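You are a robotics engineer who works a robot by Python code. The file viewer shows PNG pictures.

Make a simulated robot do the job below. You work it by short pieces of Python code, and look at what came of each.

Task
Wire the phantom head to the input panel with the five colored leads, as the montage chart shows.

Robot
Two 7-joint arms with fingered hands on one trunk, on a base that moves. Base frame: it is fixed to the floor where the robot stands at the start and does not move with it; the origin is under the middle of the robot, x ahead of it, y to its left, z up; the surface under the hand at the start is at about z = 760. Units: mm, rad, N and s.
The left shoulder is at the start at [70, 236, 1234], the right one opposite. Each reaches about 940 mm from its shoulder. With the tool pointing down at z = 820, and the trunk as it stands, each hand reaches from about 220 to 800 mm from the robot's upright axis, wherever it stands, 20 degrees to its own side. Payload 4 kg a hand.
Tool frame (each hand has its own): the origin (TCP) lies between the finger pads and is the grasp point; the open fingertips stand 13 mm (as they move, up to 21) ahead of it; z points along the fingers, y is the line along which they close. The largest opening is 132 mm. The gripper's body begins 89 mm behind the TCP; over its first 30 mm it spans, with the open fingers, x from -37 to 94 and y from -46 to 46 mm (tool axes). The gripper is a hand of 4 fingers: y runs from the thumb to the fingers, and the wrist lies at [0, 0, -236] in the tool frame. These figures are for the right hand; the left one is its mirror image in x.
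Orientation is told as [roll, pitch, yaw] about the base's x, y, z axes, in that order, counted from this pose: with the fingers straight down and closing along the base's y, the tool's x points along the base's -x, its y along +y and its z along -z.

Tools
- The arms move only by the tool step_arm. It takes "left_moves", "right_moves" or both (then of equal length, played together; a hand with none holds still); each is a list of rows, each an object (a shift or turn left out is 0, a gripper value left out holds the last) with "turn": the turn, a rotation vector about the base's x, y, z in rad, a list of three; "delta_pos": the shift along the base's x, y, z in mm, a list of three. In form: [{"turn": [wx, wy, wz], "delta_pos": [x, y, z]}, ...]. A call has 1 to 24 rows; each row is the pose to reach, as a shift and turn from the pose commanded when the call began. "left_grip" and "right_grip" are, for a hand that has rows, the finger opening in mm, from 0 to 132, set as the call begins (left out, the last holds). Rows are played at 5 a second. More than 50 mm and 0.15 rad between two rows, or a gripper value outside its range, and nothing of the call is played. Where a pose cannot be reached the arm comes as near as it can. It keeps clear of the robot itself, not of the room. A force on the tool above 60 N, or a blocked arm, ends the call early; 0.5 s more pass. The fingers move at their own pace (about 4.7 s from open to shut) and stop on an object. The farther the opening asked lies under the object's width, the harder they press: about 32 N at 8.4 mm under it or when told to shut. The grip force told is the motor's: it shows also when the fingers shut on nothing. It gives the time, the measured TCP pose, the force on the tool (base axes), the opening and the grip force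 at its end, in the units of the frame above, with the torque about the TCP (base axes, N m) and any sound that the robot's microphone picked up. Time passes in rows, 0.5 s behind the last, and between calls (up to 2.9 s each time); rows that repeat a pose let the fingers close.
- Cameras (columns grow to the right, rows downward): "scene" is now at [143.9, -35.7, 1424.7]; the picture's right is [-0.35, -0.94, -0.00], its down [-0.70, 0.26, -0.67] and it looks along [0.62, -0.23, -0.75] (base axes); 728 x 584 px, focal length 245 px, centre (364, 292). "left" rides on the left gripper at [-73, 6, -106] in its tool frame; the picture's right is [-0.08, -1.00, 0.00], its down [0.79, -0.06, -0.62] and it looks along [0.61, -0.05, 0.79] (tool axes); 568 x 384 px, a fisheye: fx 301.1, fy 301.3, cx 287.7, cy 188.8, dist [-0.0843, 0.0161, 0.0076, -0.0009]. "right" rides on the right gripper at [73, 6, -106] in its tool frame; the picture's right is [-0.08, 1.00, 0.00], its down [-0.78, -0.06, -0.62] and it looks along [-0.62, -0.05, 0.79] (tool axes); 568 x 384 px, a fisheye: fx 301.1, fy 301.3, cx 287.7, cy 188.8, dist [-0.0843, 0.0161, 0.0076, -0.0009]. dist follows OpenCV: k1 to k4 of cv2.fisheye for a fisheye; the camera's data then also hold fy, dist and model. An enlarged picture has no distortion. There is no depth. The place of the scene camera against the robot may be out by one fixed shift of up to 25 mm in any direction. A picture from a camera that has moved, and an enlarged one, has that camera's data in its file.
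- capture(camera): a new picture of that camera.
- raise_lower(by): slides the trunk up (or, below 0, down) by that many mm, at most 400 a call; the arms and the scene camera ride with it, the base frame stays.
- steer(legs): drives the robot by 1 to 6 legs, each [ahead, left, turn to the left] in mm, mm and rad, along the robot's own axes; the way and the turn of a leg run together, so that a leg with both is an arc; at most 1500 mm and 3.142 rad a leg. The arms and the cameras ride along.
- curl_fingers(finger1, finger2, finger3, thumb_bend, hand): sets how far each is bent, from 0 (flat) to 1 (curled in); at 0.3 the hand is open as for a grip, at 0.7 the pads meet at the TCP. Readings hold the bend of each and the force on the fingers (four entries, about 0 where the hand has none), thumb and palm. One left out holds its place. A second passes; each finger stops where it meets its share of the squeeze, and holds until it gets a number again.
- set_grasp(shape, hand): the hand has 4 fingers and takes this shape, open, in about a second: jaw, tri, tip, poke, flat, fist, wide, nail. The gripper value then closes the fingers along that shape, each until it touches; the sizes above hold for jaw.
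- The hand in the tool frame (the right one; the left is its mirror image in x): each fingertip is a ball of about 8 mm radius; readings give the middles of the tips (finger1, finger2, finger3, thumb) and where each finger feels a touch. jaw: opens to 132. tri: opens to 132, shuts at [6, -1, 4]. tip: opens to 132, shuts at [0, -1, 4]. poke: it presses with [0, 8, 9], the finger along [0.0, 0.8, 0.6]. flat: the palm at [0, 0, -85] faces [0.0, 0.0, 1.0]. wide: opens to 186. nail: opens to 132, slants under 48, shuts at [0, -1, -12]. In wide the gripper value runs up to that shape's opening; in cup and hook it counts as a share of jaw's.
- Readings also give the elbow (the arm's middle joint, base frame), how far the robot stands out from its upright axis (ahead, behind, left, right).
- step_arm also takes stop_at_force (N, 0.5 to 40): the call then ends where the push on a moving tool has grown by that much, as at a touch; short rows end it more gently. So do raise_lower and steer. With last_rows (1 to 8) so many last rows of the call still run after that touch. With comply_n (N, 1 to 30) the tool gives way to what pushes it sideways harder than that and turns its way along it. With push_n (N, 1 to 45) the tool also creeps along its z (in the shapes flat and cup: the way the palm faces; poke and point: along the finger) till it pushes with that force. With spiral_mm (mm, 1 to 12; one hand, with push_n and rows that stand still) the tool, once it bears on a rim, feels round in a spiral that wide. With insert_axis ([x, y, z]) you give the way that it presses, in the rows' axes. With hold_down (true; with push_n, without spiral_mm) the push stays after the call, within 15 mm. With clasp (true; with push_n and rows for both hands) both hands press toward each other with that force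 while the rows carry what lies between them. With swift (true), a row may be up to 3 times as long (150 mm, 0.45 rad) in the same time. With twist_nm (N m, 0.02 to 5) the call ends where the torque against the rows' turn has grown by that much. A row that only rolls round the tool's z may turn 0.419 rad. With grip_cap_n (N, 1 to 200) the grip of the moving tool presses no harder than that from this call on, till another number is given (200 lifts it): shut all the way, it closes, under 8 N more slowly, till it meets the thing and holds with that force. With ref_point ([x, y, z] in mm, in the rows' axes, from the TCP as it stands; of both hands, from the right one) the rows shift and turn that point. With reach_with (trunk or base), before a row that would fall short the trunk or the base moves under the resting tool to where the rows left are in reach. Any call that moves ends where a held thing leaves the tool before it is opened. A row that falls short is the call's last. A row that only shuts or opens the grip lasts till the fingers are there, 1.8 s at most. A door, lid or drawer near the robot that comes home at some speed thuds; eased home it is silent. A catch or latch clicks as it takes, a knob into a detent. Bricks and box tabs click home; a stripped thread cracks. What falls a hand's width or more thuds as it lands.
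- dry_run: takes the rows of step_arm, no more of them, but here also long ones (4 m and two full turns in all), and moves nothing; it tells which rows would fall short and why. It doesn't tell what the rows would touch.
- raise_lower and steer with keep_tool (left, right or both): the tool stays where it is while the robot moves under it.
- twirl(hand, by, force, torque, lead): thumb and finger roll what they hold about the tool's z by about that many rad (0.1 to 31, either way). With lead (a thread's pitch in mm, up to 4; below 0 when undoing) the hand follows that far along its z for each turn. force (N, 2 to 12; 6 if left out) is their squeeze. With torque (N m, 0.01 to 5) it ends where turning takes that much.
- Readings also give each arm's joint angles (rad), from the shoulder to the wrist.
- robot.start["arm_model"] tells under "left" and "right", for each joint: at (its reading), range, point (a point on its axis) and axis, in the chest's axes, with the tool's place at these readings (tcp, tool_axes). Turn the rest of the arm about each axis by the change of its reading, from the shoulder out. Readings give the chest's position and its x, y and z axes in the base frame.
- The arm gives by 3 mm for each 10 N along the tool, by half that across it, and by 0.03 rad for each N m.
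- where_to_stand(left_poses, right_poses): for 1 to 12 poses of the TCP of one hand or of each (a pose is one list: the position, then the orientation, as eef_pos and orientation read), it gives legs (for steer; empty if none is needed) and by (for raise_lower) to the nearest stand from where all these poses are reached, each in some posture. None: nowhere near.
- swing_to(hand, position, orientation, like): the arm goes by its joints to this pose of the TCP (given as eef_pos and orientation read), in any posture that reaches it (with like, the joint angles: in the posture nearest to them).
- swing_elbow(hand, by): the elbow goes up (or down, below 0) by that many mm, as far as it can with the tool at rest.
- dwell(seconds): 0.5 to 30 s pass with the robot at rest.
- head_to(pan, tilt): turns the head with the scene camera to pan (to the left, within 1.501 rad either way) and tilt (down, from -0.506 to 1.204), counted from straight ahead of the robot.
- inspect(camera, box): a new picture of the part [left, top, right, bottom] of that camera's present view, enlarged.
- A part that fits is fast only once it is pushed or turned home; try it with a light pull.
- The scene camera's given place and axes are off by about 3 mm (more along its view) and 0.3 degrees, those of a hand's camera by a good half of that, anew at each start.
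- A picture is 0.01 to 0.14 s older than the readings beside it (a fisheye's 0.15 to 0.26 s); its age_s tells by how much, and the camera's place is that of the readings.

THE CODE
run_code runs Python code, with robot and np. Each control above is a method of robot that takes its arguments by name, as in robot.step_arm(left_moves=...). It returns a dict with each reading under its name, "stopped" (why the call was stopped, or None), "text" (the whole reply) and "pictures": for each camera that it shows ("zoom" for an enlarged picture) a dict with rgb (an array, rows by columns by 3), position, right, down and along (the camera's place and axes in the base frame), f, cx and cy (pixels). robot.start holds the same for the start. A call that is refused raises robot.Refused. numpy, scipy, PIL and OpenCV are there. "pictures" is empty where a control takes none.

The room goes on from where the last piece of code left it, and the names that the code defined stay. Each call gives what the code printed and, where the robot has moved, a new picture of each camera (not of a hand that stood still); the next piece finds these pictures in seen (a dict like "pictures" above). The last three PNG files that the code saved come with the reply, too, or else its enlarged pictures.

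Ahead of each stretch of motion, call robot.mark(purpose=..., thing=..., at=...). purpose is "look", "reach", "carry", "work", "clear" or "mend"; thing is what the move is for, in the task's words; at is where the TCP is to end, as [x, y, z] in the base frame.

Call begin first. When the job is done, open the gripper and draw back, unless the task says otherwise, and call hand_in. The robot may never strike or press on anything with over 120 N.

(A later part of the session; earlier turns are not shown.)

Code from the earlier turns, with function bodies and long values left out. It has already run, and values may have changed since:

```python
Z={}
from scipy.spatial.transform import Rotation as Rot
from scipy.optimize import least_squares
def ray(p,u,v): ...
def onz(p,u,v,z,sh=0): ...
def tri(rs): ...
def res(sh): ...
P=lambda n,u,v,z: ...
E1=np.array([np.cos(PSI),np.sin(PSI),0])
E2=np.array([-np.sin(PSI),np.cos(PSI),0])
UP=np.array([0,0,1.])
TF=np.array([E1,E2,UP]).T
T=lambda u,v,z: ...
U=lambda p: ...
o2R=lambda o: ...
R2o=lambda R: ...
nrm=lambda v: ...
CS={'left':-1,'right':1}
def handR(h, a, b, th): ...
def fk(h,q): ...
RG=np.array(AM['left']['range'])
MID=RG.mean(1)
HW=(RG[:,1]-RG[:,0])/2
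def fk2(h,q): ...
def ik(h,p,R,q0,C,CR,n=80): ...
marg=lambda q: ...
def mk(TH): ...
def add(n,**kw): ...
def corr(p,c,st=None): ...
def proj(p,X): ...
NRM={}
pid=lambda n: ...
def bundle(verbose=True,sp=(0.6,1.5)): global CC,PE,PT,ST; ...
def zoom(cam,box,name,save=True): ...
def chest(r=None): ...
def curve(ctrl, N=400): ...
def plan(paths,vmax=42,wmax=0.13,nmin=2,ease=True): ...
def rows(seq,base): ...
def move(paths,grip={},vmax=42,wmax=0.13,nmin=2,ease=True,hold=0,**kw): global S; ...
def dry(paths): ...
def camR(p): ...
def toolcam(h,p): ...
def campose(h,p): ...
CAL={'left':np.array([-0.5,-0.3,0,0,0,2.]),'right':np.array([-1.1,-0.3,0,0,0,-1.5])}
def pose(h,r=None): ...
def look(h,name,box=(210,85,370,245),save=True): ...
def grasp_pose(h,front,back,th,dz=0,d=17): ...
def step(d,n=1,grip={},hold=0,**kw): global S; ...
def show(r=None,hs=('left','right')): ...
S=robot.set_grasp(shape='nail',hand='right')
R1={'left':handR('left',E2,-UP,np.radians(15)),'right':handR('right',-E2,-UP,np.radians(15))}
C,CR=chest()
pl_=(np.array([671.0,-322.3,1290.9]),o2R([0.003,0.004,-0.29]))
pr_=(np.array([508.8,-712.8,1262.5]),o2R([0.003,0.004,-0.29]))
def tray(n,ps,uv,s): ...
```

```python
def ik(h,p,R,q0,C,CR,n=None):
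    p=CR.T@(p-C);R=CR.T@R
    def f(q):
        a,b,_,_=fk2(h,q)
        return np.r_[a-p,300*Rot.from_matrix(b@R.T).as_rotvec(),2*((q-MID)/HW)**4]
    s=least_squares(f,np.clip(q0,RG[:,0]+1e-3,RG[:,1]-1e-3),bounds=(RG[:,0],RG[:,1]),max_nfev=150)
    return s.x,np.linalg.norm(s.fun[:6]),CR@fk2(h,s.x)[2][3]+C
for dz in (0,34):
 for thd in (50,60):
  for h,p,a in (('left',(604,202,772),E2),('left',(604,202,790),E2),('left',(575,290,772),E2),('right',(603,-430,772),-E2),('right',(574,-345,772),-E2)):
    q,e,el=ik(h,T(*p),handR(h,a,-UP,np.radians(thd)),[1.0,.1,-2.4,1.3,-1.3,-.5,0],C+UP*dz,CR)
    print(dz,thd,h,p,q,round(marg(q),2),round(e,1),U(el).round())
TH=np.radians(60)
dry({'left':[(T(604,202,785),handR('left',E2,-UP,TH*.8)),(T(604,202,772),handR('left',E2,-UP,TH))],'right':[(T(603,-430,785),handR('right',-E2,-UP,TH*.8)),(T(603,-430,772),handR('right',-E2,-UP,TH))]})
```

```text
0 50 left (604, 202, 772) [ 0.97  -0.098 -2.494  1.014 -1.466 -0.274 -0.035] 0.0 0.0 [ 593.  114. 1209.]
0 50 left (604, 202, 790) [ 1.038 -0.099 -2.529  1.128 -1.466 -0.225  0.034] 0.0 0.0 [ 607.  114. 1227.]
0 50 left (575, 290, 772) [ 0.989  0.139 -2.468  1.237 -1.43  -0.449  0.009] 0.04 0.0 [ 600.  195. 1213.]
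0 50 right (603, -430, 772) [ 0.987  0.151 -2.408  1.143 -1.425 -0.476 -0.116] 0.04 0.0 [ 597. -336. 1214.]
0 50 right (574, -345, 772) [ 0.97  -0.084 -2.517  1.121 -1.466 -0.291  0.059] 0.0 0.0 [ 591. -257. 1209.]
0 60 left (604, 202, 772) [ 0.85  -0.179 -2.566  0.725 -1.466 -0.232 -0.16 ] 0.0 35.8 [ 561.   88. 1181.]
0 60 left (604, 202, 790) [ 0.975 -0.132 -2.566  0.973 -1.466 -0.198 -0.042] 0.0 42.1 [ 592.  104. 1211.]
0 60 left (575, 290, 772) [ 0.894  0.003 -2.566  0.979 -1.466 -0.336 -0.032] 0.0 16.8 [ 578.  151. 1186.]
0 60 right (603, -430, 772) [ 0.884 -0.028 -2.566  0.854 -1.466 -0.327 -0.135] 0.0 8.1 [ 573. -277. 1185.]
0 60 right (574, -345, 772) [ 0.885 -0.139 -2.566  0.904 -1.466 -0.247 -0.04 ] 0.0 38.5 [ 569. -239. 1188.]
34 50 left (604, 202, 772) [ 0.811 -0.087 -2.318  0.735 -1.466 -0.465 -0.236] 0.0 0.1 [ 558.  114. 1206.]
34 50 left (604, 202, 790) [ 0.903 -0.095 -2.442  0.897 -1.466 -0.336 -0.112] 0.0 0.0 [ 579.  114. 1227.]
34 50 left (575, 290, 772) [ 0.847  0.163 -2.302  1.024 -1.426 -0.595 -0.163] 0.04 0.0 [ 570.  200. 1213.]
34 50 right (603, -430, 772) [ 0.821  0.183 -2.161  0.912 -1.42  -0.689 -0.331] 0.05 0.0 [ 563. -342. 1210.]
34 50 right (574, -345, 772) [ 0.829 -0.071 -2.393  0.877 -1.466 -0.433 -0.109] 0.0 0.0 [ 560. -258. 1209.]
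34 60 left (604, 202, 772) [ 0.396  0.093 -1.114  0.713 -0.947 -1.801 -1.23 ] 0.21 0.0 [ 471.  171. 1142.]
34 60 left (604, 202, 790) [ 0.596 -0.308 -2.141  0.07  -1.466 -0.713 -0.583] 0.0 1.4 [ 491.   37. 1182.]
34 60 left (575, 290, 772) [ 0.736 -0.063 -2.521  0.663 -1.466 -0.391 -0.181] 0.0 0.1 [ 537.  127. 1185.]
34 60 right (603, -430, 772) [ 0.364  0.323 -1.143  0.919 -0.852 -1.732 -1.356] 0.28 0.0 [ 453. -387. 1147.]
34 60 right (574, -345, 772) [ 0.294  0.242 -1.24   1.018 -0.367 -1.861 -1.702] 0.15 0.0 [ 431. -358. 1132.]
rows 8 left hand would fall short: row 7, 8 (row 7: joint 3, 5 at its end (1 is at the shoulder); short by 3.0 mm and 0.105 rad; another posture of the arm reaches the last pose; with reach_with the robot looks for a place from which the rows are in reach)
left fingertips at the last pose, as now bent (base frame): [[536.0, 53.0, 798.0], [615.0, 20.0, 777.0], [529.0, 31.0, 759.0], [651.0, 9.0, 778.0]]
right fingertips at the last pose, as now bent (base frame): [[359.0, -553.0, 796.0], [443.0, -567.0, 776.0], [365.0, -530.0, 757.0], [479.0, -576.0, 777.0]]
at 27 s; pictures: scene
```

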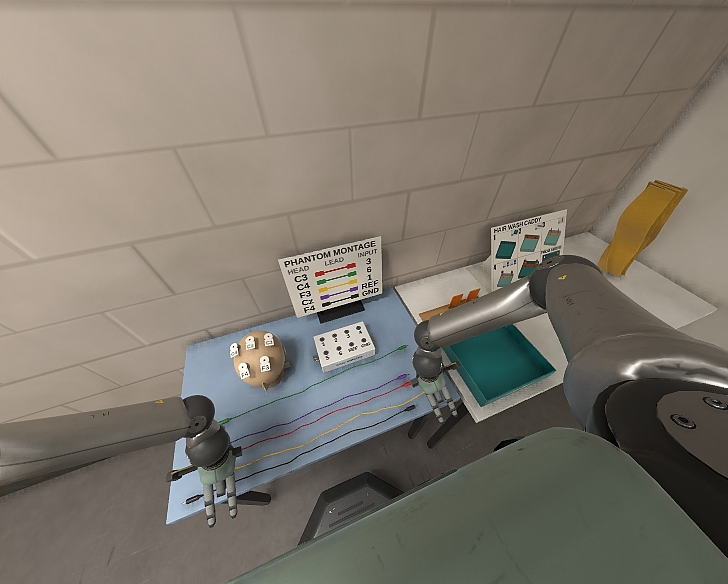

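```python
ZT=759.7
def grasp_pose(h,front,back,th,dz=0,d=16,lean=0.02):
    a=nrm((front-back)*[1,1,0]);c=(front+back)/2+a*(14-d);R=handR(h,a,-UP,th)
    ax=nrm(np.cross(R[:,1],-UP));R=Rot.from_rotvec(ax*lean).as_matrix()@R
    p=c-R@np.array([0,-1.0,4.2])
    low=min((R@np.array([-CS[h]*5.6,-19,14.9]))[2],(R@np.array([-CS[h]*5.3,14,13.9]))[2])
    p[2]=ZT-low+dz
    return p,R
def plug_on_table(c,tip,boot):
    A,B=onz(c,*tip,ZT+6),onz(c,*boot,ZT+6);a=nrm(A-B);m=(A+B)/2-a*2.0
    print('plug',U(m).round(1),'len',np.linalg.norm(A-B).round(1),'dir',U(a))
    return m+14*a,m-14*a
FB={'left':plug_on_table(corr(Z['l_8'],CAL['left']),(314,109),(278,318)),'right':plug_on_table(corr(Z['r_8'],CAL['right']),(278,108),(318.5,315))}
for thd in (56,60):
    G={h:grasp_pose(h,*FB[h],np.radians(thd)) for h in FB}
    dry({h:[(G[h][0]+UP*16,grasp_pose(h,*FB[h],np.radians(thd-8))[1]),G[h]] for h in G})
```

```text
plug [606.5 207.5 765.7] len 51.0 dir [0.089 0.996 0.   ]
plug [ 604.2 -432.8  765.7] len 51.5 dir [ 0.12  -0.993  0.   ]
rows 8 left hand would fall short: row 8 (row 8: joint 3, 5 at its end (1 is at the shoulder); short by 4.0 mm and 0.087 rad; another posture of the arm reaches the last pose; with reach_with the robot looks for a place from which the rows are in reach)
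left fingertips at the last pose, as now bent (base frame): [[540.0, 63.0, 797.0], [615.0, 22.0, 778.0], [531.0, 39.0, 759.0], [650.0, 7.0, 779.0]]
right fingertips at the last pose, as now bent (base frame): [[356.0, -564.0, 794.0], [442.0, -566.0, 777.0], [361.0, -538.0, 757.0], [478.0, -572.0, 778.0]]
rows 8 left hand would fall short: row 7, 8 (row 7: joint 3, 5 at its end (1 is at the shoulder); short by 3.0 mm and 0.105 rad; another posture of the arm reaches the last pose; with reach_with the robot looks for a place from which the rows are in reach)
left fingertips at the last pose, as now bent (base frame): [[539.0, 61.0, 796.0], [615.0, 21.0, 777.0], [531.0, 40.0, 756.0], [650.0, 7.0, 778.0]]
right fingertips at the last pose, as now bent (base frame): [[357.0, -563.0, 794.0], [442.0, -566.0, 775.0], [360.0, -539.0, 755.0], [478.0, -571.0, 777.0]]
at 27 s; pictures: scene
```

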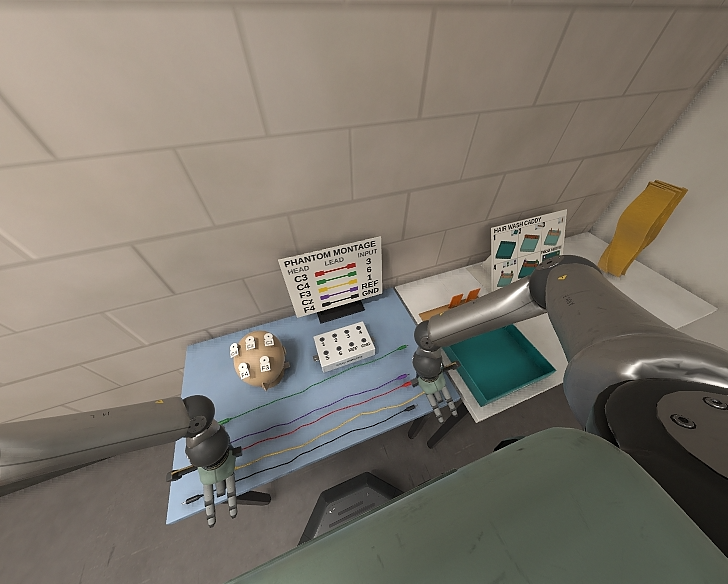

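```python
def best(h,p,R,C):
    o=[]
    for q0 in ([1.0,.1,-2.4,1.3,-1.3,-.5,0],[0.35,.3,-1.1,1.0,-.8,-1.6,-1.3]):
        q,e,el=ik(h,p,R,q0,C,TF);o.append(round(float(marg(q)),2) if e<0.5 else -round(e/300,2))
    return o
for yaw in (6,20):
 ya=np.radians(yaw);aL=E2*np.cos(ya)+E1*np.sin(ya);aR=-E2*np.cos(ya)+E1*np.sin(ya)
 for us,vs,zc in ((255,-69,1425),(255,-69,1459),(255,-115,1425),(255,-115,1459),(190,-115,1425),(190,-115,1380)):
    Cc=T(us,vs,zc);TH=np.radians(60)
    print(yaw,us,vs,zc,'L',best('left',T(606,203,772),handR('left',aL,-UP,TH),Cc),best('left',T(606,203,790),handR('left',aL,-UP,TH),Cc),'R',best('right',T(604,-430,772),handR('right',aR,-UP,TH),Cc),best('right',T(574,-345,772),handR('right',aR,-UP,TH),Cc),
      'ins',[best('right',T(895,-142,830),handR('right',-UP,b,TH),Cc)[0] for b in (E2+E1*.5,E1+E2*.4)])
```

```text
6 255 -69 1425 L [np.float64(-0.06), 0.08] [np.float64(-0.14), 0.03] R [np.float64(-0.03), 0.18] [np.float64(-0.13), 0.06] ins [0.7, 0.76]
6 255 -69 1459 L [0.21, 0.21] [np.float64(-0.02), 0.13] R [0.29, 0.29] [0.16, 0.16] ins [0.6, 0.71]
6 255 -115 1425 L [np.float64(-0.08), 0.13] [np.float64(-0.11), 0.08] R [np.float64(-0.07), 0.13] [np.float64(-0.17), 0.03] ins [0.64, 0.67]
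6 255 -115 1459 L [0.24, 0.24] [np.float64(-0.04), 0.17] R [0.24, 0.24] [0.14, 0.14] ins [0.54, 0.62]
6 190 -115 1425 L [0.0, 0.22] [np.float64(-0.04), 0.15] R [0.0, 0.22] [0.11, 0.11] ins [np.float64(-0.01), 0.5]
6 190 -115 1380 L [np.float64(-0.09), 0.08] [np.float64(-0.11), 0.04] R [np.float64(-0.08), 0.08] [np.float64(-0.18), np.float64(-0.02)] ins [0.42, 0.58]
20 255 -69 1425 L [np.float64(-0.12), 0.13] [np.float64(-0.16), 0.09] R [np.float64(-0.05), 0.24] [np.float64(-0.16), 0.11] ins [0.7, 0.76]
20 255 -69 1459 L [np.float64(-0.02), 0.23] [np.float64(-0.07), 0.17] R [0.0, 0.34] [np.float64(-0.06), 0.2] ins [0.6, 0.71]
20 255 -115 1425 L [np.float64(-0.09), 0.18] [np.float64(-0.13), 0.14] R [np.float64(-0.09), 0.18] [np.float64(-0.12), 0.07] ins [0.64, 0.67]
20 255 -115 1459 L [np.float64(-0.0), 0.28] [np.float64(-0.05), 0.22] R [np.float64(-0.0), 0.28] [0.16, 0.16] ins [0.54, 0.62]
20 190 -115 1425 L [0.0, 0.27] [np.float64(-0.04), 0.22] R [0.0, 0.27] [0.15, 0.15] ins [np.float64(-0.01), 0.5]
20 190 -115 1380 L [np.float64(-0.09), 0.15] [np.float64(-0.12), 0.11] R [np.float64(-0.09), 0.15] [np.float64(-0.19), 0.03] ins [0.42, 0.58]
at 27 s; pictures: none, as the robot has not moved
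```

```python
robot.mark(purpose='mend',thing='yellow lead',at=list(G['left'][0]))
S=robot.raise_lower(by=33)
S=robot.set_grasp(shape='tip',hand='left');S=robot.set_grasp(shape='tip',hand='right');show();print(S['trunk travel left (down, up)'],U(S['left_elbow']),U(S['right_elbow']))
G={h:grasp_pose(h,*FB[h],np.radians(60)) for h in FB}
dry({h:[(G[h][0]+UP*16,grasp_pose(h,*FB[h],np.radians(45))[1]),G[h]] for h in G})
```

```text
t 30.3 stopped None []
  left [604.6 208.6 823.9] F [-0.4 -0.9 -0.2] w 131.7 g 0.0 [0.0, 0.1, 0.1, 0.0, 0.1, 0.1] [0.6, 74.4, 5.2] [-0.1, -76.2, 2.4] touch None q [1.15, 0.606, -2.176, 1.712, -1.016, -0.574, -0.412]
  right [ 604.4 -433.6  825.1] F [ 0.3  0.1 -0.9] w 132.0 g 0.0 [0.0, 0.1, 0.0, 0.0, 0.0, 0.1] [-0.5, 73.4, 6.7] [-0.3, -72.7, 4.8] touch None q [1.133, 0.84, -2.138, 1.709, -0.911, -0.579, -0.703]
[-937.0, 3.0] [ 591.622  342.178 1319.   ] [ 542.041 -548.284 1335.5  ]
rows 8 left hand would fall short: row 8 (row 8: joint 3, 5 at its end (1 is at the shoulder); short by 3.0 mm and 0.087 rad; another posture of the arm reaches the last pose; with reach_with the robot looks for a place from which the rows are in reach)
left fingertips at the last pose, as now bent (base frame): [[541.0, 61.0, 795.0], [570.0, 55.0, 767.0], [533.0, 40.0, 756.0], [709.0, -1.0, 771.0]]
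right fingertips at the last pose, as now bent (base frame): [[357.0, -564.0, 795.0], [385.0, -572.0, 766.0], [361.0, -540.0, 755.0], [529.0, -595.0, 770.0]]
at 30 s; pictures: scene, right, left
```

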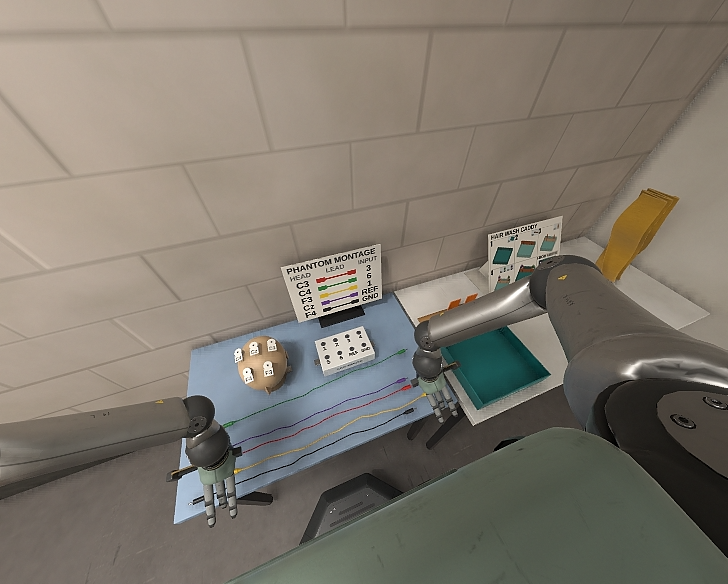

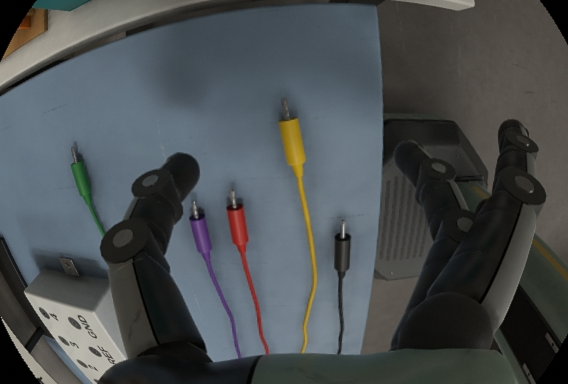

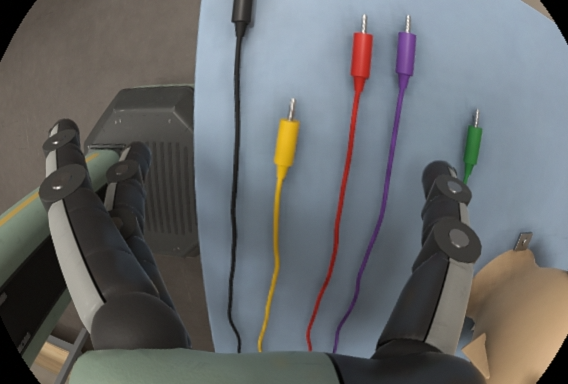

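```python
S=robot.swing_elbow(hand='left',by=-140);show();print(U(S['left_elbow']))
dry({h:[(G[h][0]+UP*16,grasp_pose(h,*FB[h],np.radians(45))[1]),G[h]] for h in G})
G2={h:grasp_pose(h,*FB[h],np.radians(67)) for h in FB}
dry({h:[(G[h][0]+UP*16,grasp_pose(h,*FB[h],np.radians(45))[1]),G2[h]] for h in G})
```

```text
t 32.4 stopped None []
  left [604.2 206.8 823.4] F [ 0.1 -0.5 -0.9] w 131.7 g 0.2 [0.1, 0.0, 0.1, 0.1, 0.0, 0.0] [0.6, 74.4, 5.2] [-0.1, -76.2, 2.4] touch None q [0.344, 0.663, -0.944, 1.625, -1.461, -1.075, -0.873]
  right [ 604.1 -433.6  825.2] F [ 0.4 -0.3  0.2] w 131.5 g 0.1 [0.0, 0.1, 0.0, 0.0, 0.0, 0.0] [0.0, 73.6, 5.7] [0.7, -76.5, 3.4] touch None q [1.133, 0.84, -2.138, 1.707, -0.911, -0.578, -0.703]
[ 438.67   361.182 1191.6  ]
rows 8 left hand would fall short: row 8 (row 8: joint 3, 5 at its end (1 is at the shoulder); short by 3.0 mm and 0.087 rad; another posture of the arm reaches the last pose; with reach_with the robot looks for a place from which the rows are in reach)
left fingertips at the last pose, as now bent (base frame): [[542.0, 63.0, 796.0], [571.0, 56.0, 767.0], [534.0, 42.0, 756.0], [710.0, 0.0, 771.0]]
right fingertips at the last pose, as now bent (base frame): [[357.0, -564.0, 795.0], [385.0, -572.0, 766.0], [361.0, -540.0, 755.0], [533.0, -595.0, 770.0]]
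rows 9 left hand would fall short: row 7, 8, 9 (row 7: joint 3, 5 at its end (1 is at the shoulder); short by 3.0 mm and 0.087 rad; another posture of the arm reaches the last pose; with reach_with the robot looks for a place from which the rows are in reach)
left fingertips at the last pose, as now bent (base frame): [[540.0, 60.0, 794.0], [571.0, 56.0, 767.0], [535.0, 43.0, 752.0], [710.0, 0.0, 770.0]]
right fingertips at the last pose, as now bent (base frame): [[358.0, -560.0, 793.0], [385.0, -572.0, 766.0], [361.0, -542.0, 751.0], [533.0, -595.0, 769.0]]
at 32 s; pictures: scene
```

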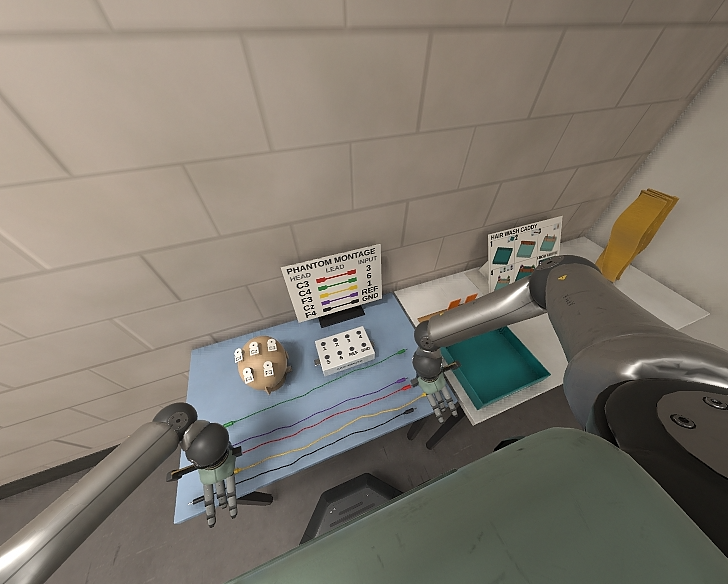

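```python
def dry(paths,v=True):
    pl=plan(paths);n=len(next(iter(pl.values())));ii=np.unique(np.linspace(0,n-1,min(n,24)).round().astype(int))
    t=robot.dry_run(**{h+'_moves':rows([pl[h][i] for i in ii],pose(h)) for h in pl})['text']
    t=' | '.join(l[:150] for l in t.split('\n') if 'fingertips at' not in l)
    if v:print('rows',n,t)
    return t
def yawv(h,y):
    y=np.radians(y);return -CS[h]*E2*np.cos(y)+E1*np.sin(y)
def HR(h,th,y=0): return handR(h,yawv(h,y),-UP,np.radians(th))
g=G['left']
for nm,w in dict(direct=[g],low=[(g[0]+UP*10,HR('left',20,5)),(g[0]+UP*4,HR('left',40,5)),g],
   out=[(g[0]+UP*16+E2*70,HR('left',40,5)),(g[0]+UP*16+E2*70,HR('left',62,5)),g],
   yaw=[(g[0]+UP*30,HR('left',35,30)),(g[0]+UP*18,HR('left',58,15)),g],
   yaw2=[(g[0]+UP*30,HR('left',35,50)),(g[0]+UP*18,HR('left',58,20)),g],
   fwd=[(g[0]+UP*30+E1*60,HR('left',35,5)),(g[0]+UP*18+E1*30,HR('left',58,5)),g],
   hi=[(g[0]+UP*50,HR('left',60,5)),g]).items():
    print(nm,end=' ');dry({'left':w})
```

```text
direct rows 8 left hand would fall short: row 8 (row 8: joint 3, 5 at its end (1 is at the shoulder); short by 3.0 mm and 0.087 rad; another posture of the arm reac
low rows 8 every row is in reach
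out rows 9 left hand would fall short: row 7, 8, 9 (row 7: joint 3, 5 at its end (1 is at the shoulder); short by 6.0 mm and 0.035 rad; another posture of the ar
yaw rows 11 every row is in reach
yaw2 rows 14 every row is in reach
fwd rows 8 left hand would fall short: row 7, 8 (row 7: joint 3, 5 at its end (1 is at the shoulder); short by 14.0 mm and 0.07 rad; another posture of the arm r
hi rows 8 left hand would fall short: row 7, 8 (row 7: joint 3, 5 at its end (1 is at the shoulder); short by 15.0 mm and 0.122 rad; another posture of the arm
at 32 s; pictures: scene
```

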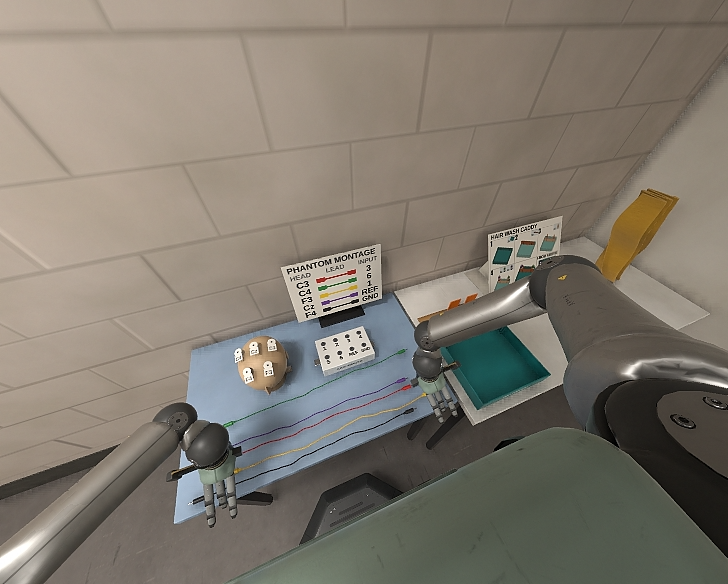

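```python
gl,gr=G['left'],G['right']
paths={'left':[(gl[0]+UP*35,HR('left',35,32)),(gl[0]+UP*22,HR('left',58,16)),(gl[0]+UP*13,gl[1])],'right':[(gr[0]+UP*35,HR('right',35,20)),(gr[0]+UP*22,HR('right',58,12)),(gr[0]+UP*13,gr[1])]}
if 'every' in dry(paths):
    move(paths,grip={'left':21,'right':21},nmin=18)
    cl=look('left','l_9');cr=look('right','r_9')
```

```text
rows 11 every row is in reach
t 37.0 stopped None []
  left [605.8 201.8 784.6] F [ 0.8 -1.2  0.4] w 21.9 g 0.0 [0.0, 0.0, 0.0, 0.0, 0.2, 0.1] [0.3, 19.4, 5.3] [-0.7, -20.0, 2.9] touch None q [0.337, 0.182, -1.114, 0.927, -0.944, -1.892, -1.265]
  right [ 604.  -429.   783.9] F [-0.4  1.2  0.7] w 20.9 g 0.2 [0.1, 0.0, 0.0, 0.0, 0.0, 0.1] [0.5, 19.0, 4.9] [-0.1, -19.6, 3.4] touch None q [0.81, -0.038, -2.555, 0.82, -1.464, -0.482, -0.147]
  err left [ 0.9 -0.1 -0. ] [0.    0.001 0.001] rows 18
  err right [ 1.5 -1.7 -0.7] [0.006 0.    0.003] rows 18
at 37 s; pictures: scene, right, left, l_9.png, r_9.png
```

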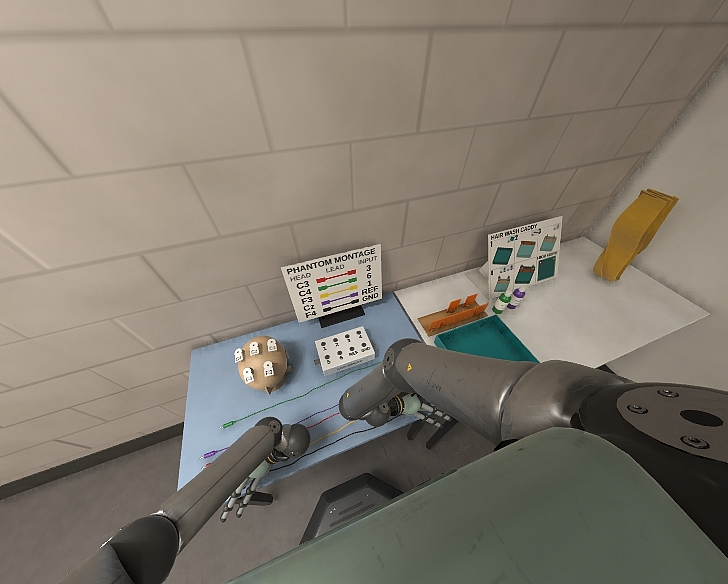

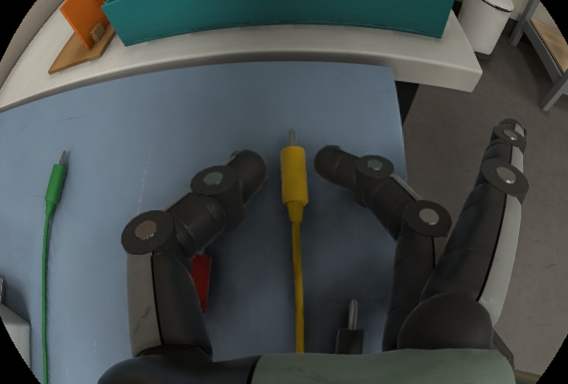

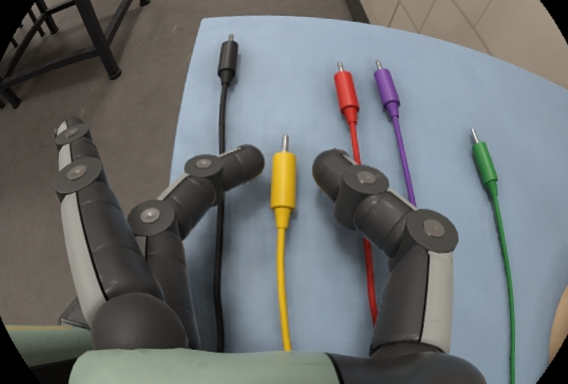

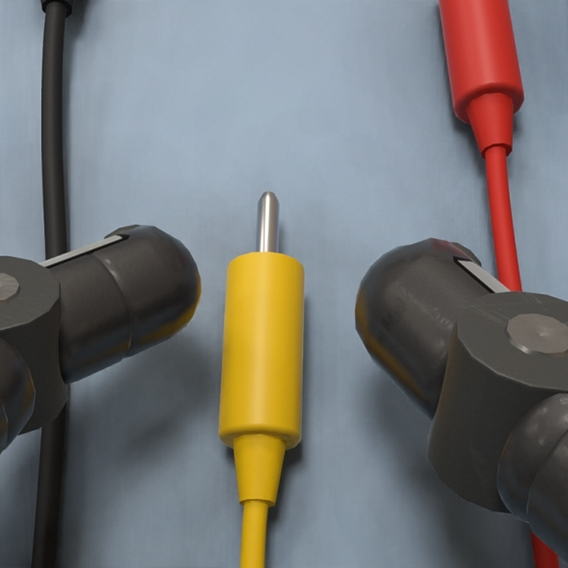

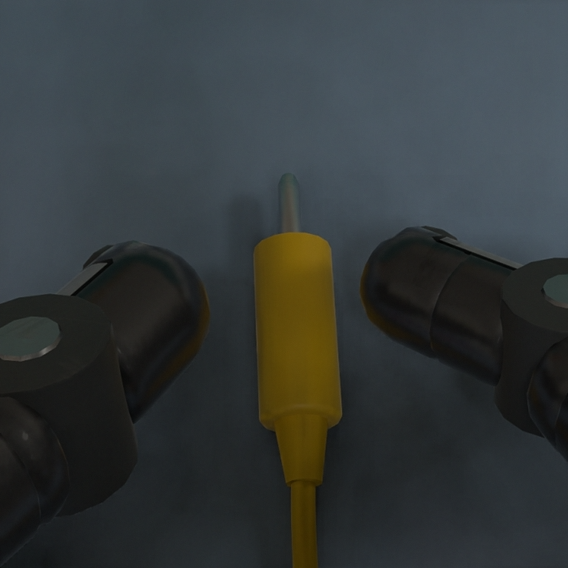

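```python
FB={'left':plug_on_table(cl,(269,192),(257,499)),'right':plug_on_table(cr,(288.5,174),(303,480))}
TH=np.radians(60)
G={h:grasp_pose(h,*FB[h],TH,dz=-1.0,d=15) for h in FB}
move({h:[G[h]] for h in G},vmax=6)
cl=look('left','l_10');cr=look('right','r_10')
for h in G: print(U(pose(h)[0]-G[h][0]))
```

```text
plug [606.1 208.1 765.7] len 50.6 dir [0.085 0.996 0.   ]
plug [ 604.5 -435.2  765.7] len 50.8 dir [ 0.12  -0.993  0.   ]
t 39.2 stopped None []
  left [604.3 202.5 772.5] F [-1.6  0.3  8.2] w 20.6 g 0.1 [0.0, 1.2, 0.0, 0.1, 6.2, 0.0] [0.3, 19.4, 5.3] [-0.2, -19.0, 4.7] touch [None, [5.5, 16.7, 14.2], None, [6.1, -22.3, 15.3]] q [0.37, 0.148, -1.189, 0.829, -0.901, -1.819, -1.26]
  right [ 600.6 -428.4  771.8] F [0.1 0.  5.2] w 21.3 g 0.0 [0.1, 3.5, 0.1, 0.0, 2.5, 0.1] [-0.5, 19.2, 4.9] [-0.1, -19.6, 3.4] touch [None, [-4.5, 18.6, 14.8], None, [-6.2, -22.4, 14.1]] q [0.733, -0.047, -2.477, 0.661, -1.452, -0.555, -0.253]
  err left [-0.4 -1.1  1.9] [ 0.004 -0.003  0.004] rows 5
  err right [-2.3  2.4  1.2] [-0.007  0.001 -0.004] rows 5
[ 0.221 -0.718  1.426]
[0.749 1.872 0.922]
at 39 s; pictures: scene, right, left, l_10.png, r_10.png
```

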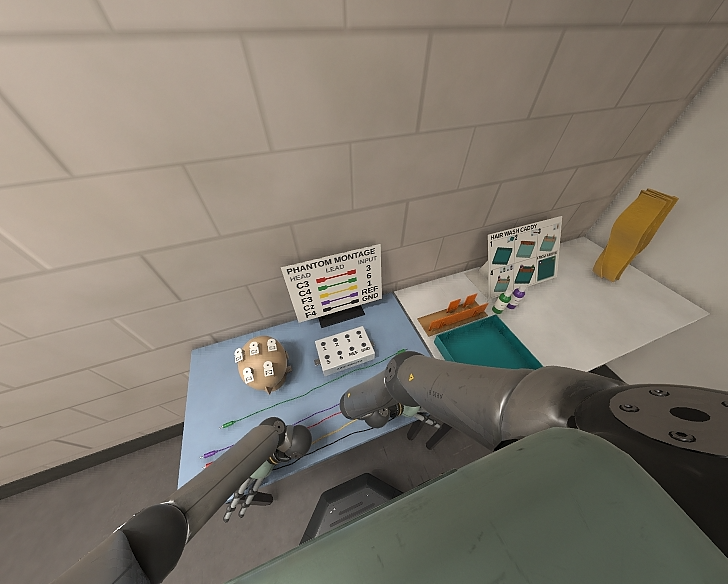

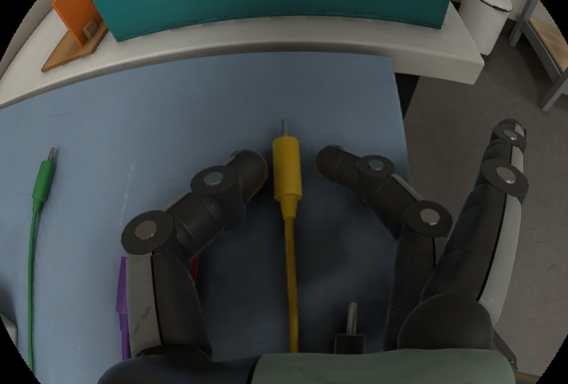

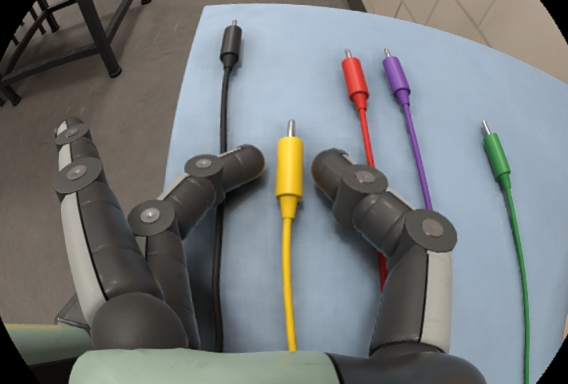

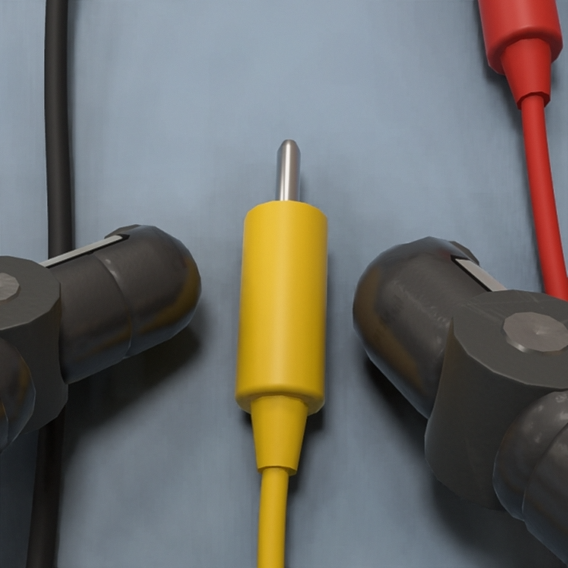

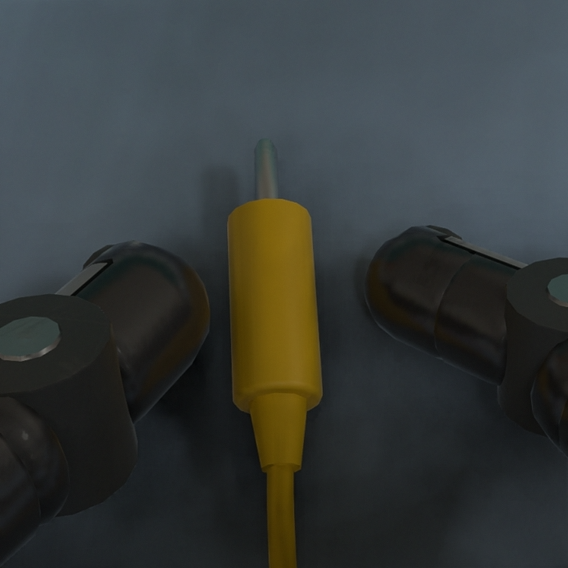

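```python
step({'left':UP*0.4,'right':UP*0.0},n=1,hold=4,grip={'left':0,'right':0},grip_cap_n=5)
look('left','l_11');look('right','r_11');
```

```text
t 41.2 stopped None []
  left [605.1 203.6 771.7] F [2.2 0.6 6.6] w 7.9 g 5.5 [0.1, 3.6, 0.0, 0.0, 9.5, 0.0] [0.3, 10.6, 4.8] [0.6, -15.0, 3.9] touch [None, [3.2, 4.0, 6.0], None, [3.8, -12.6, 10.7]] q [0.37, 0.15, -1.187, 0.834, -0.901, -1.82, -1.258]
  right [ 602.4 -429.2  773. ] F [ 1.7 -0.1  6.8] w 4.9 g 5.5 [0.0, 4.7, 0.1, 0.0, 10.0, 0.1] [-0.1, 10.8, 4.9] [-0.2, -13.9, 3.8] touch [None, [-1.6, 5.0, 6.4], None, [-4.2, -11.8, 9.9]] q [0.74, -0.042, -2.475, 0.679, -1.454, -0.562, -0.239]
at 41 s; pictures: scene, right, left, l_11.png, r_11.png
```

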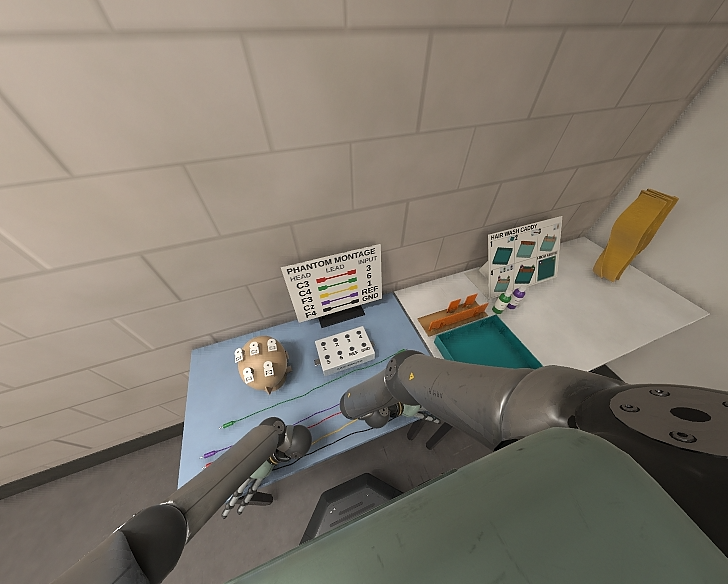

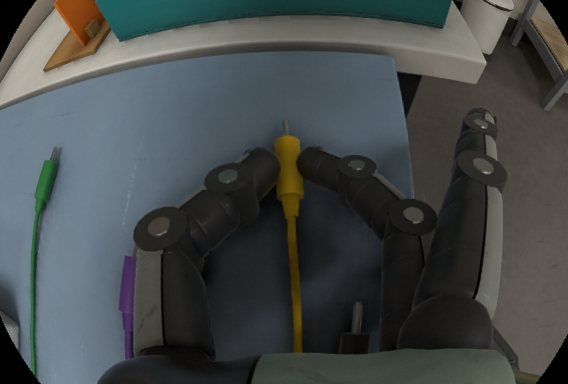

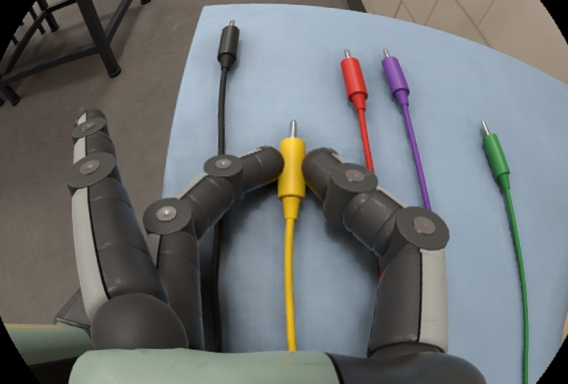

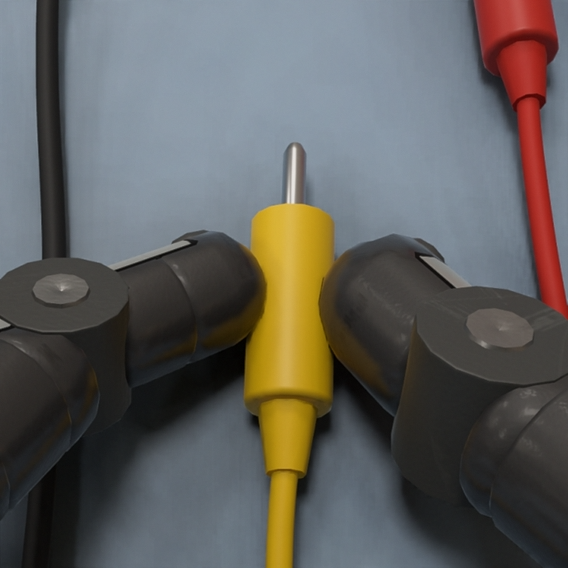

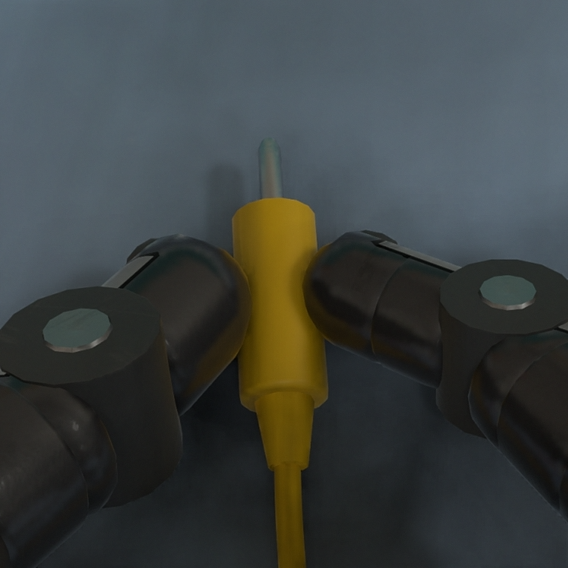

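```python
robot.mark(purpose='carry',thing='yellow lead',at=list(PT['F3']+NRM['F3']*20))
step({'left':(UP*9,-E1*0.03),'right':(UP*9,E1*0.03)},n=3)
look('left','l_12');look('right','r_12');
```

```text
t 43.0 stopped None []
  left [604.5 200.9 779.8] F [ 0.3 -0.3 -0.4] w 6.3 g 3.1 [0.0, 2.8, 0.0, 0.0, 2.5, 0.1] [0.3, 10.3, 6.5] [0.4, -13.7, 4.7] touch [None, [2.4, 5.1, 5.8], None, [1.5, -7.5, 5.2]] q [0.333, 0.188, -1.11, 0.939, -0.949, -1.866, -1.258]
  right [ 600.6 -429.2  779.8] F [-0.4 -0.   0. ] w 5.8 g 2.4 [0.0, 3.7, 0.1, 0.0, 3.7, 0.1] [-0.3, 10.8, 4.9] [-0.2, -13.9, 3.8] touch [None, [-2.1, 5.2, 6.2], None, [-2.4, -5.9, 4.6]] q [0.806, -0.003, -2.489, 0.84, -1.466, -0.545, -0.161]
at 43 s; pictures: scene, right, left, l_12.png, r_12.png
```

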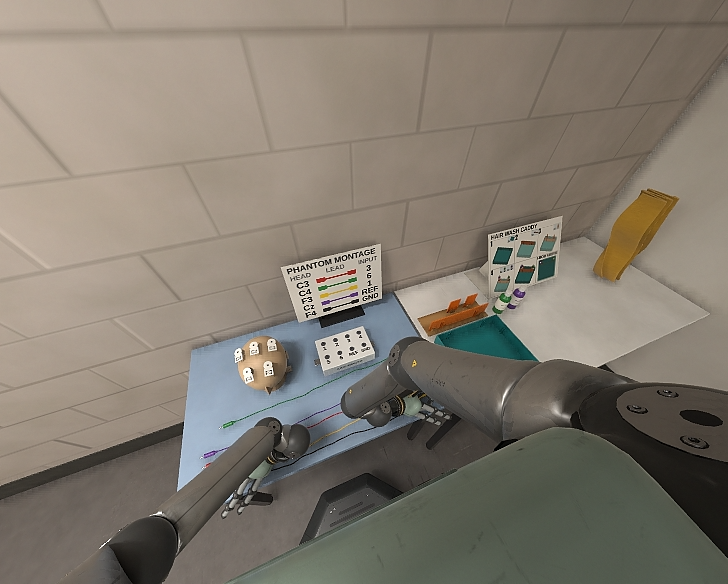

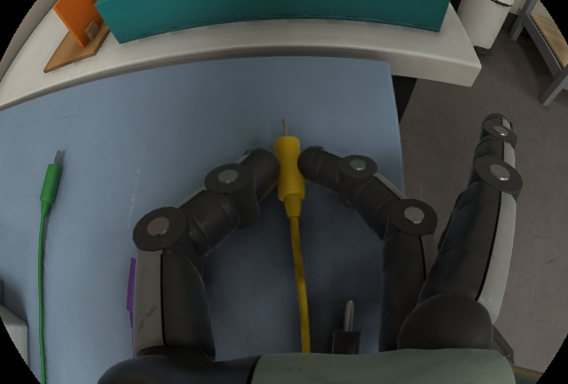

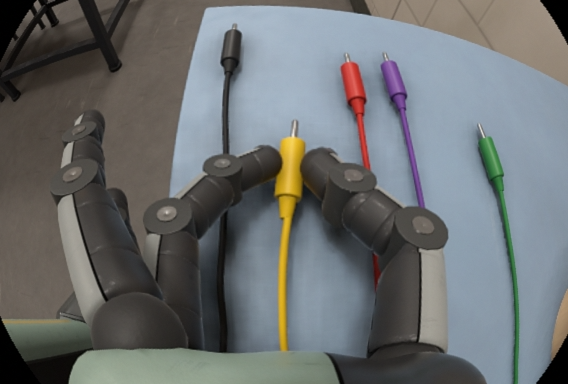

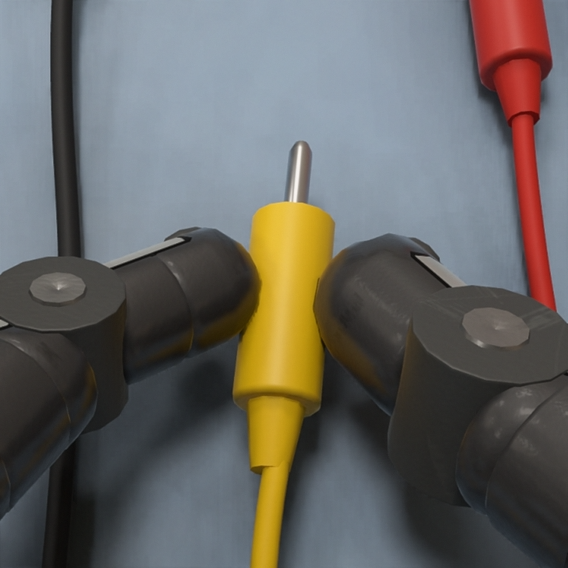

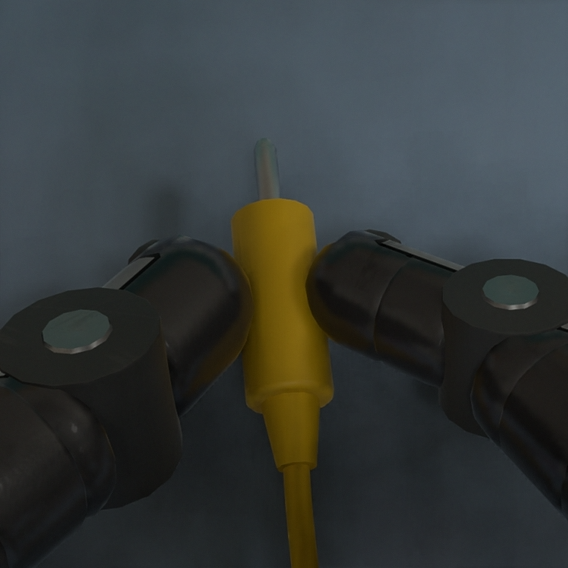

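```python
SOCK={k:(PT[k].copy(),UP.copy()) for k in ('1','3','6','REF','GND')}
for k,n in dict(C3=(-.14,-.28,.95),C4=(-.14,.28,.95),Cz=(-.125,0,.992),F3=(-.425,-.16,.89),F4=(-.425,.16,.89)).items(): SOCK[k]=(PT[k].copy(),nrm(T(*n)))
def ins_pose(h,s,phi,gap,th=60,d=15):
    p,n=SOCK[s];b=CS[h]*E2*np.cos(np.radians(phi))+E1*np.sin(np.radians(phi));R=handR(h,-n,b,np.radians(th))
    b=nrm(b-n*(n@b));return p+n*(gap+13+d)-b*4.5-R@np.array([0,-1,5.]),R
IL,IR=ins_pose('left','F3',0,14),ins_pose('right','1',25,14)
paths={'left':[(T(606,197,800),HR('left',48,12)),(T(610,180,870),HR('left',20,15)),(T(640,110,1050),HR('left',-15,0)),(ins_pose('left','F3',0,95)[0],IL[1]),IL],
'right':[(T(604,-425,800),HR('right',42,7)),(T(608,-405,870),HR('right',18,5)),(T(680,-290,1070),HR('right',-15,-10)),(T(895,-150,1020),IR[1]),IR]}
def seps(paths,**k):
    pl=plan(paths,**k);print([(tuple(U(a[0]).round().astype(int).tolist()),tuple(U(b[0]).round().astype(int).tolist()),int(np.linalg.norm(a[0]-b[0]))) for a,b in zip(pl['left'],pl['right'])])
seps(paths)
if 'every' in dry(paths):
    move(paths)
    look('left','l_13',(205,50,375,220));look('right','r_13',(205,50,375,220))
```

```text
[((606, 200, 783), (603, -428, 784), 628), ((606, 199, 791), (604, -426, 792), 625), ((606, 196, 802), (604, -423, 805), 619), ((607, 193, 815), (605, -419, 821), 612), ((608, 190, 828), (607, -413, 842), 602), ((609, 187, 842), (612, -401, 871), 587), ((610, 181, 860), (622, -384, 905), 566), ((613, 174, 881), (633, -364, 940), 542), ((616, 166, 903), (646, -345, 975), 516), ((620, 157, 928), (662, -323, 1007), 488), ((624, 148, 953), (686, -298, 1031), 456), ((629, 137, 980), (715, -272, 1046), 423), ((637, 123, 1006), (748, -247, 1050), 388), ((651, 107, 1029), (782, -223, 1046), 355), ((670, 87, 1046), (816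, -201, 1035), 323), ((693, 67, 1053), (846, -181, 1013), 294), ((718, 49, 1050), (869, -166, 982), 271), ((743, 37, 1037), (883, -156, 944), 255), ((765, 32, 1014), (890, -150, 903), 247), ((778, 33, 994), (892, -148, 871), 247), ((783, 35, 983), (892, -148, 855), 248)]
rows 21 left hand would fall short: row 12, 13, 14, 15, 16, 17, 18, 19, 20, 21 (row 12: the arm would meet the robot's body; short by 9.0 mm and 0.035 rad; an
at 43 s; pictures: scene
```

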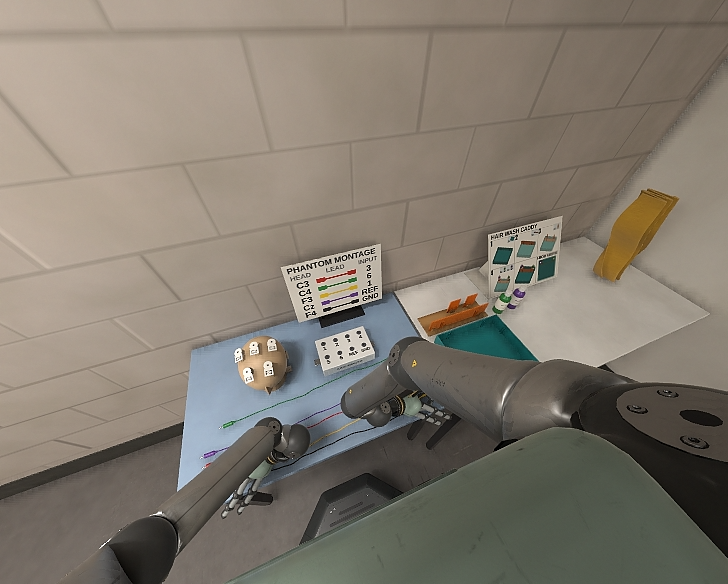

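```python
def fw(R,deg): return Rot.from_rotvec(-E2*np.radians(deg)).as_matrix()@R   # fingers lean forward
end=[(ins_pose('left','F3',0,95)[0],IL[1]),IL]
V=dict(a=[(T(606,199,792),HR('left',45,5)),(T(610,195,812),HR('left',15,0)),(T(620,170,870),HR('left',-15,0)),(T(650,110,1030),HR('left',-25,0))]+end,
b=[(T(606,199,792),HR('left',45,5)),(T(610,195,812),fw(HR('left',15,0),8)),(T(630,170,870),fw(HR('left',-10,0),20)),(T(680,110,1030),fw(HR('left',-20,0),25))]+end,
c=[(T(606,197,800),HR('left',48,12)),(T(620,180,870),fw(HR('left',20,5),20)),(T(680,110,1050),fw(HR('left',-15,0),25))]+end)
for k,w in V.items(): print(k,end=' ');dry({'left':w,'right':paths['right']})
```

```text
a rows 21 left hand would fall short: row 11, 12, 13, 14, 15, 16, 17, 18, 19, 20, 21 (row 11: the arm would meet the robot's body; short by 25.0 mm and 0.122 ra
b rows 21 every row is in reach
c rows 21 every row is in reach
at 43 s; pictures: scene
```

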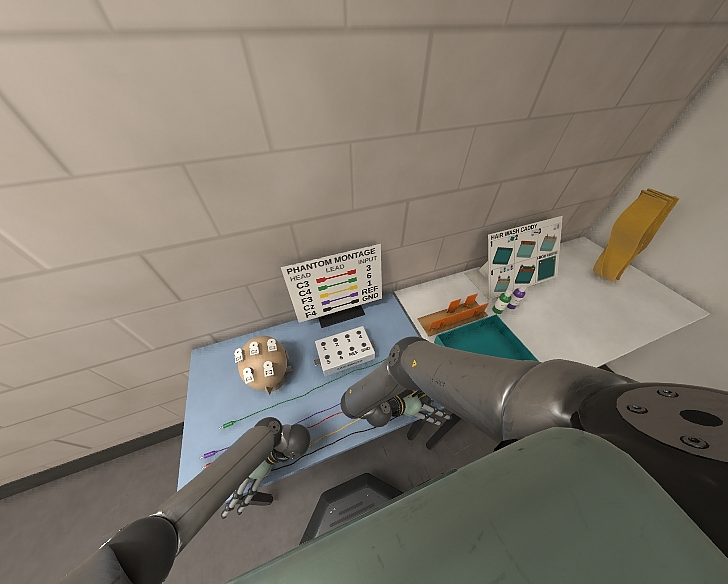

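```python
paths['left']=V['c'][:-1]+[ins_pose('left','F3',0,20)];paths['right'][-1]=ins_pose('right','1',25,20)
if 'every' in dry(paths):
    move(paths)
    look('left','l_13',(195,20,385,210));look('right','r_13',(195,20,385,210))
```

```text
rows 21 every row is in reach
t 48.7 stopped None []
  left [778.3  34.6 988.5] F [-0.1  0.2 -0.6] w 7.1 g 2.6 [0.0, 3.0, 0.0, 0.1, 2.9, 0.1] [-0.1, 9.5, 4.9] [-0.2, -14.5, 3.9] touch [None, [1.9, 4.0, 6.0], None, [2.2, -7.2, 4.8]] q [0.464, 0.709, -0.799, 1.901, -0.96, -0.721, -1.241]
  right [ 889.1 -149.1  860.3] F [ 0.1 -0.2  0.4] w 5.1 g 3.2 [0.1, 3.9, 0.0, 0.1, 3.9, 0.1] [-0.2, 10.7, 5.7] [-0.2, -13.9, 3.8] touch [None, [-1.3, 3.6, 5.4], None, [-2.7, -7.2, 4.8]] q [1.108, 0.367, -1.857, 0.951, -0.501, 0.161, -0.508]
  err left [-2.4  0.5  0.1] [-0.    -0.001  0.009] rows 21
  err right [-2.5 -1.  -0.4] [ 0.002  0.004 -0.001] rows 21
at 49 s; pictures: scene, right, left, l_13.png, r_13.png
```

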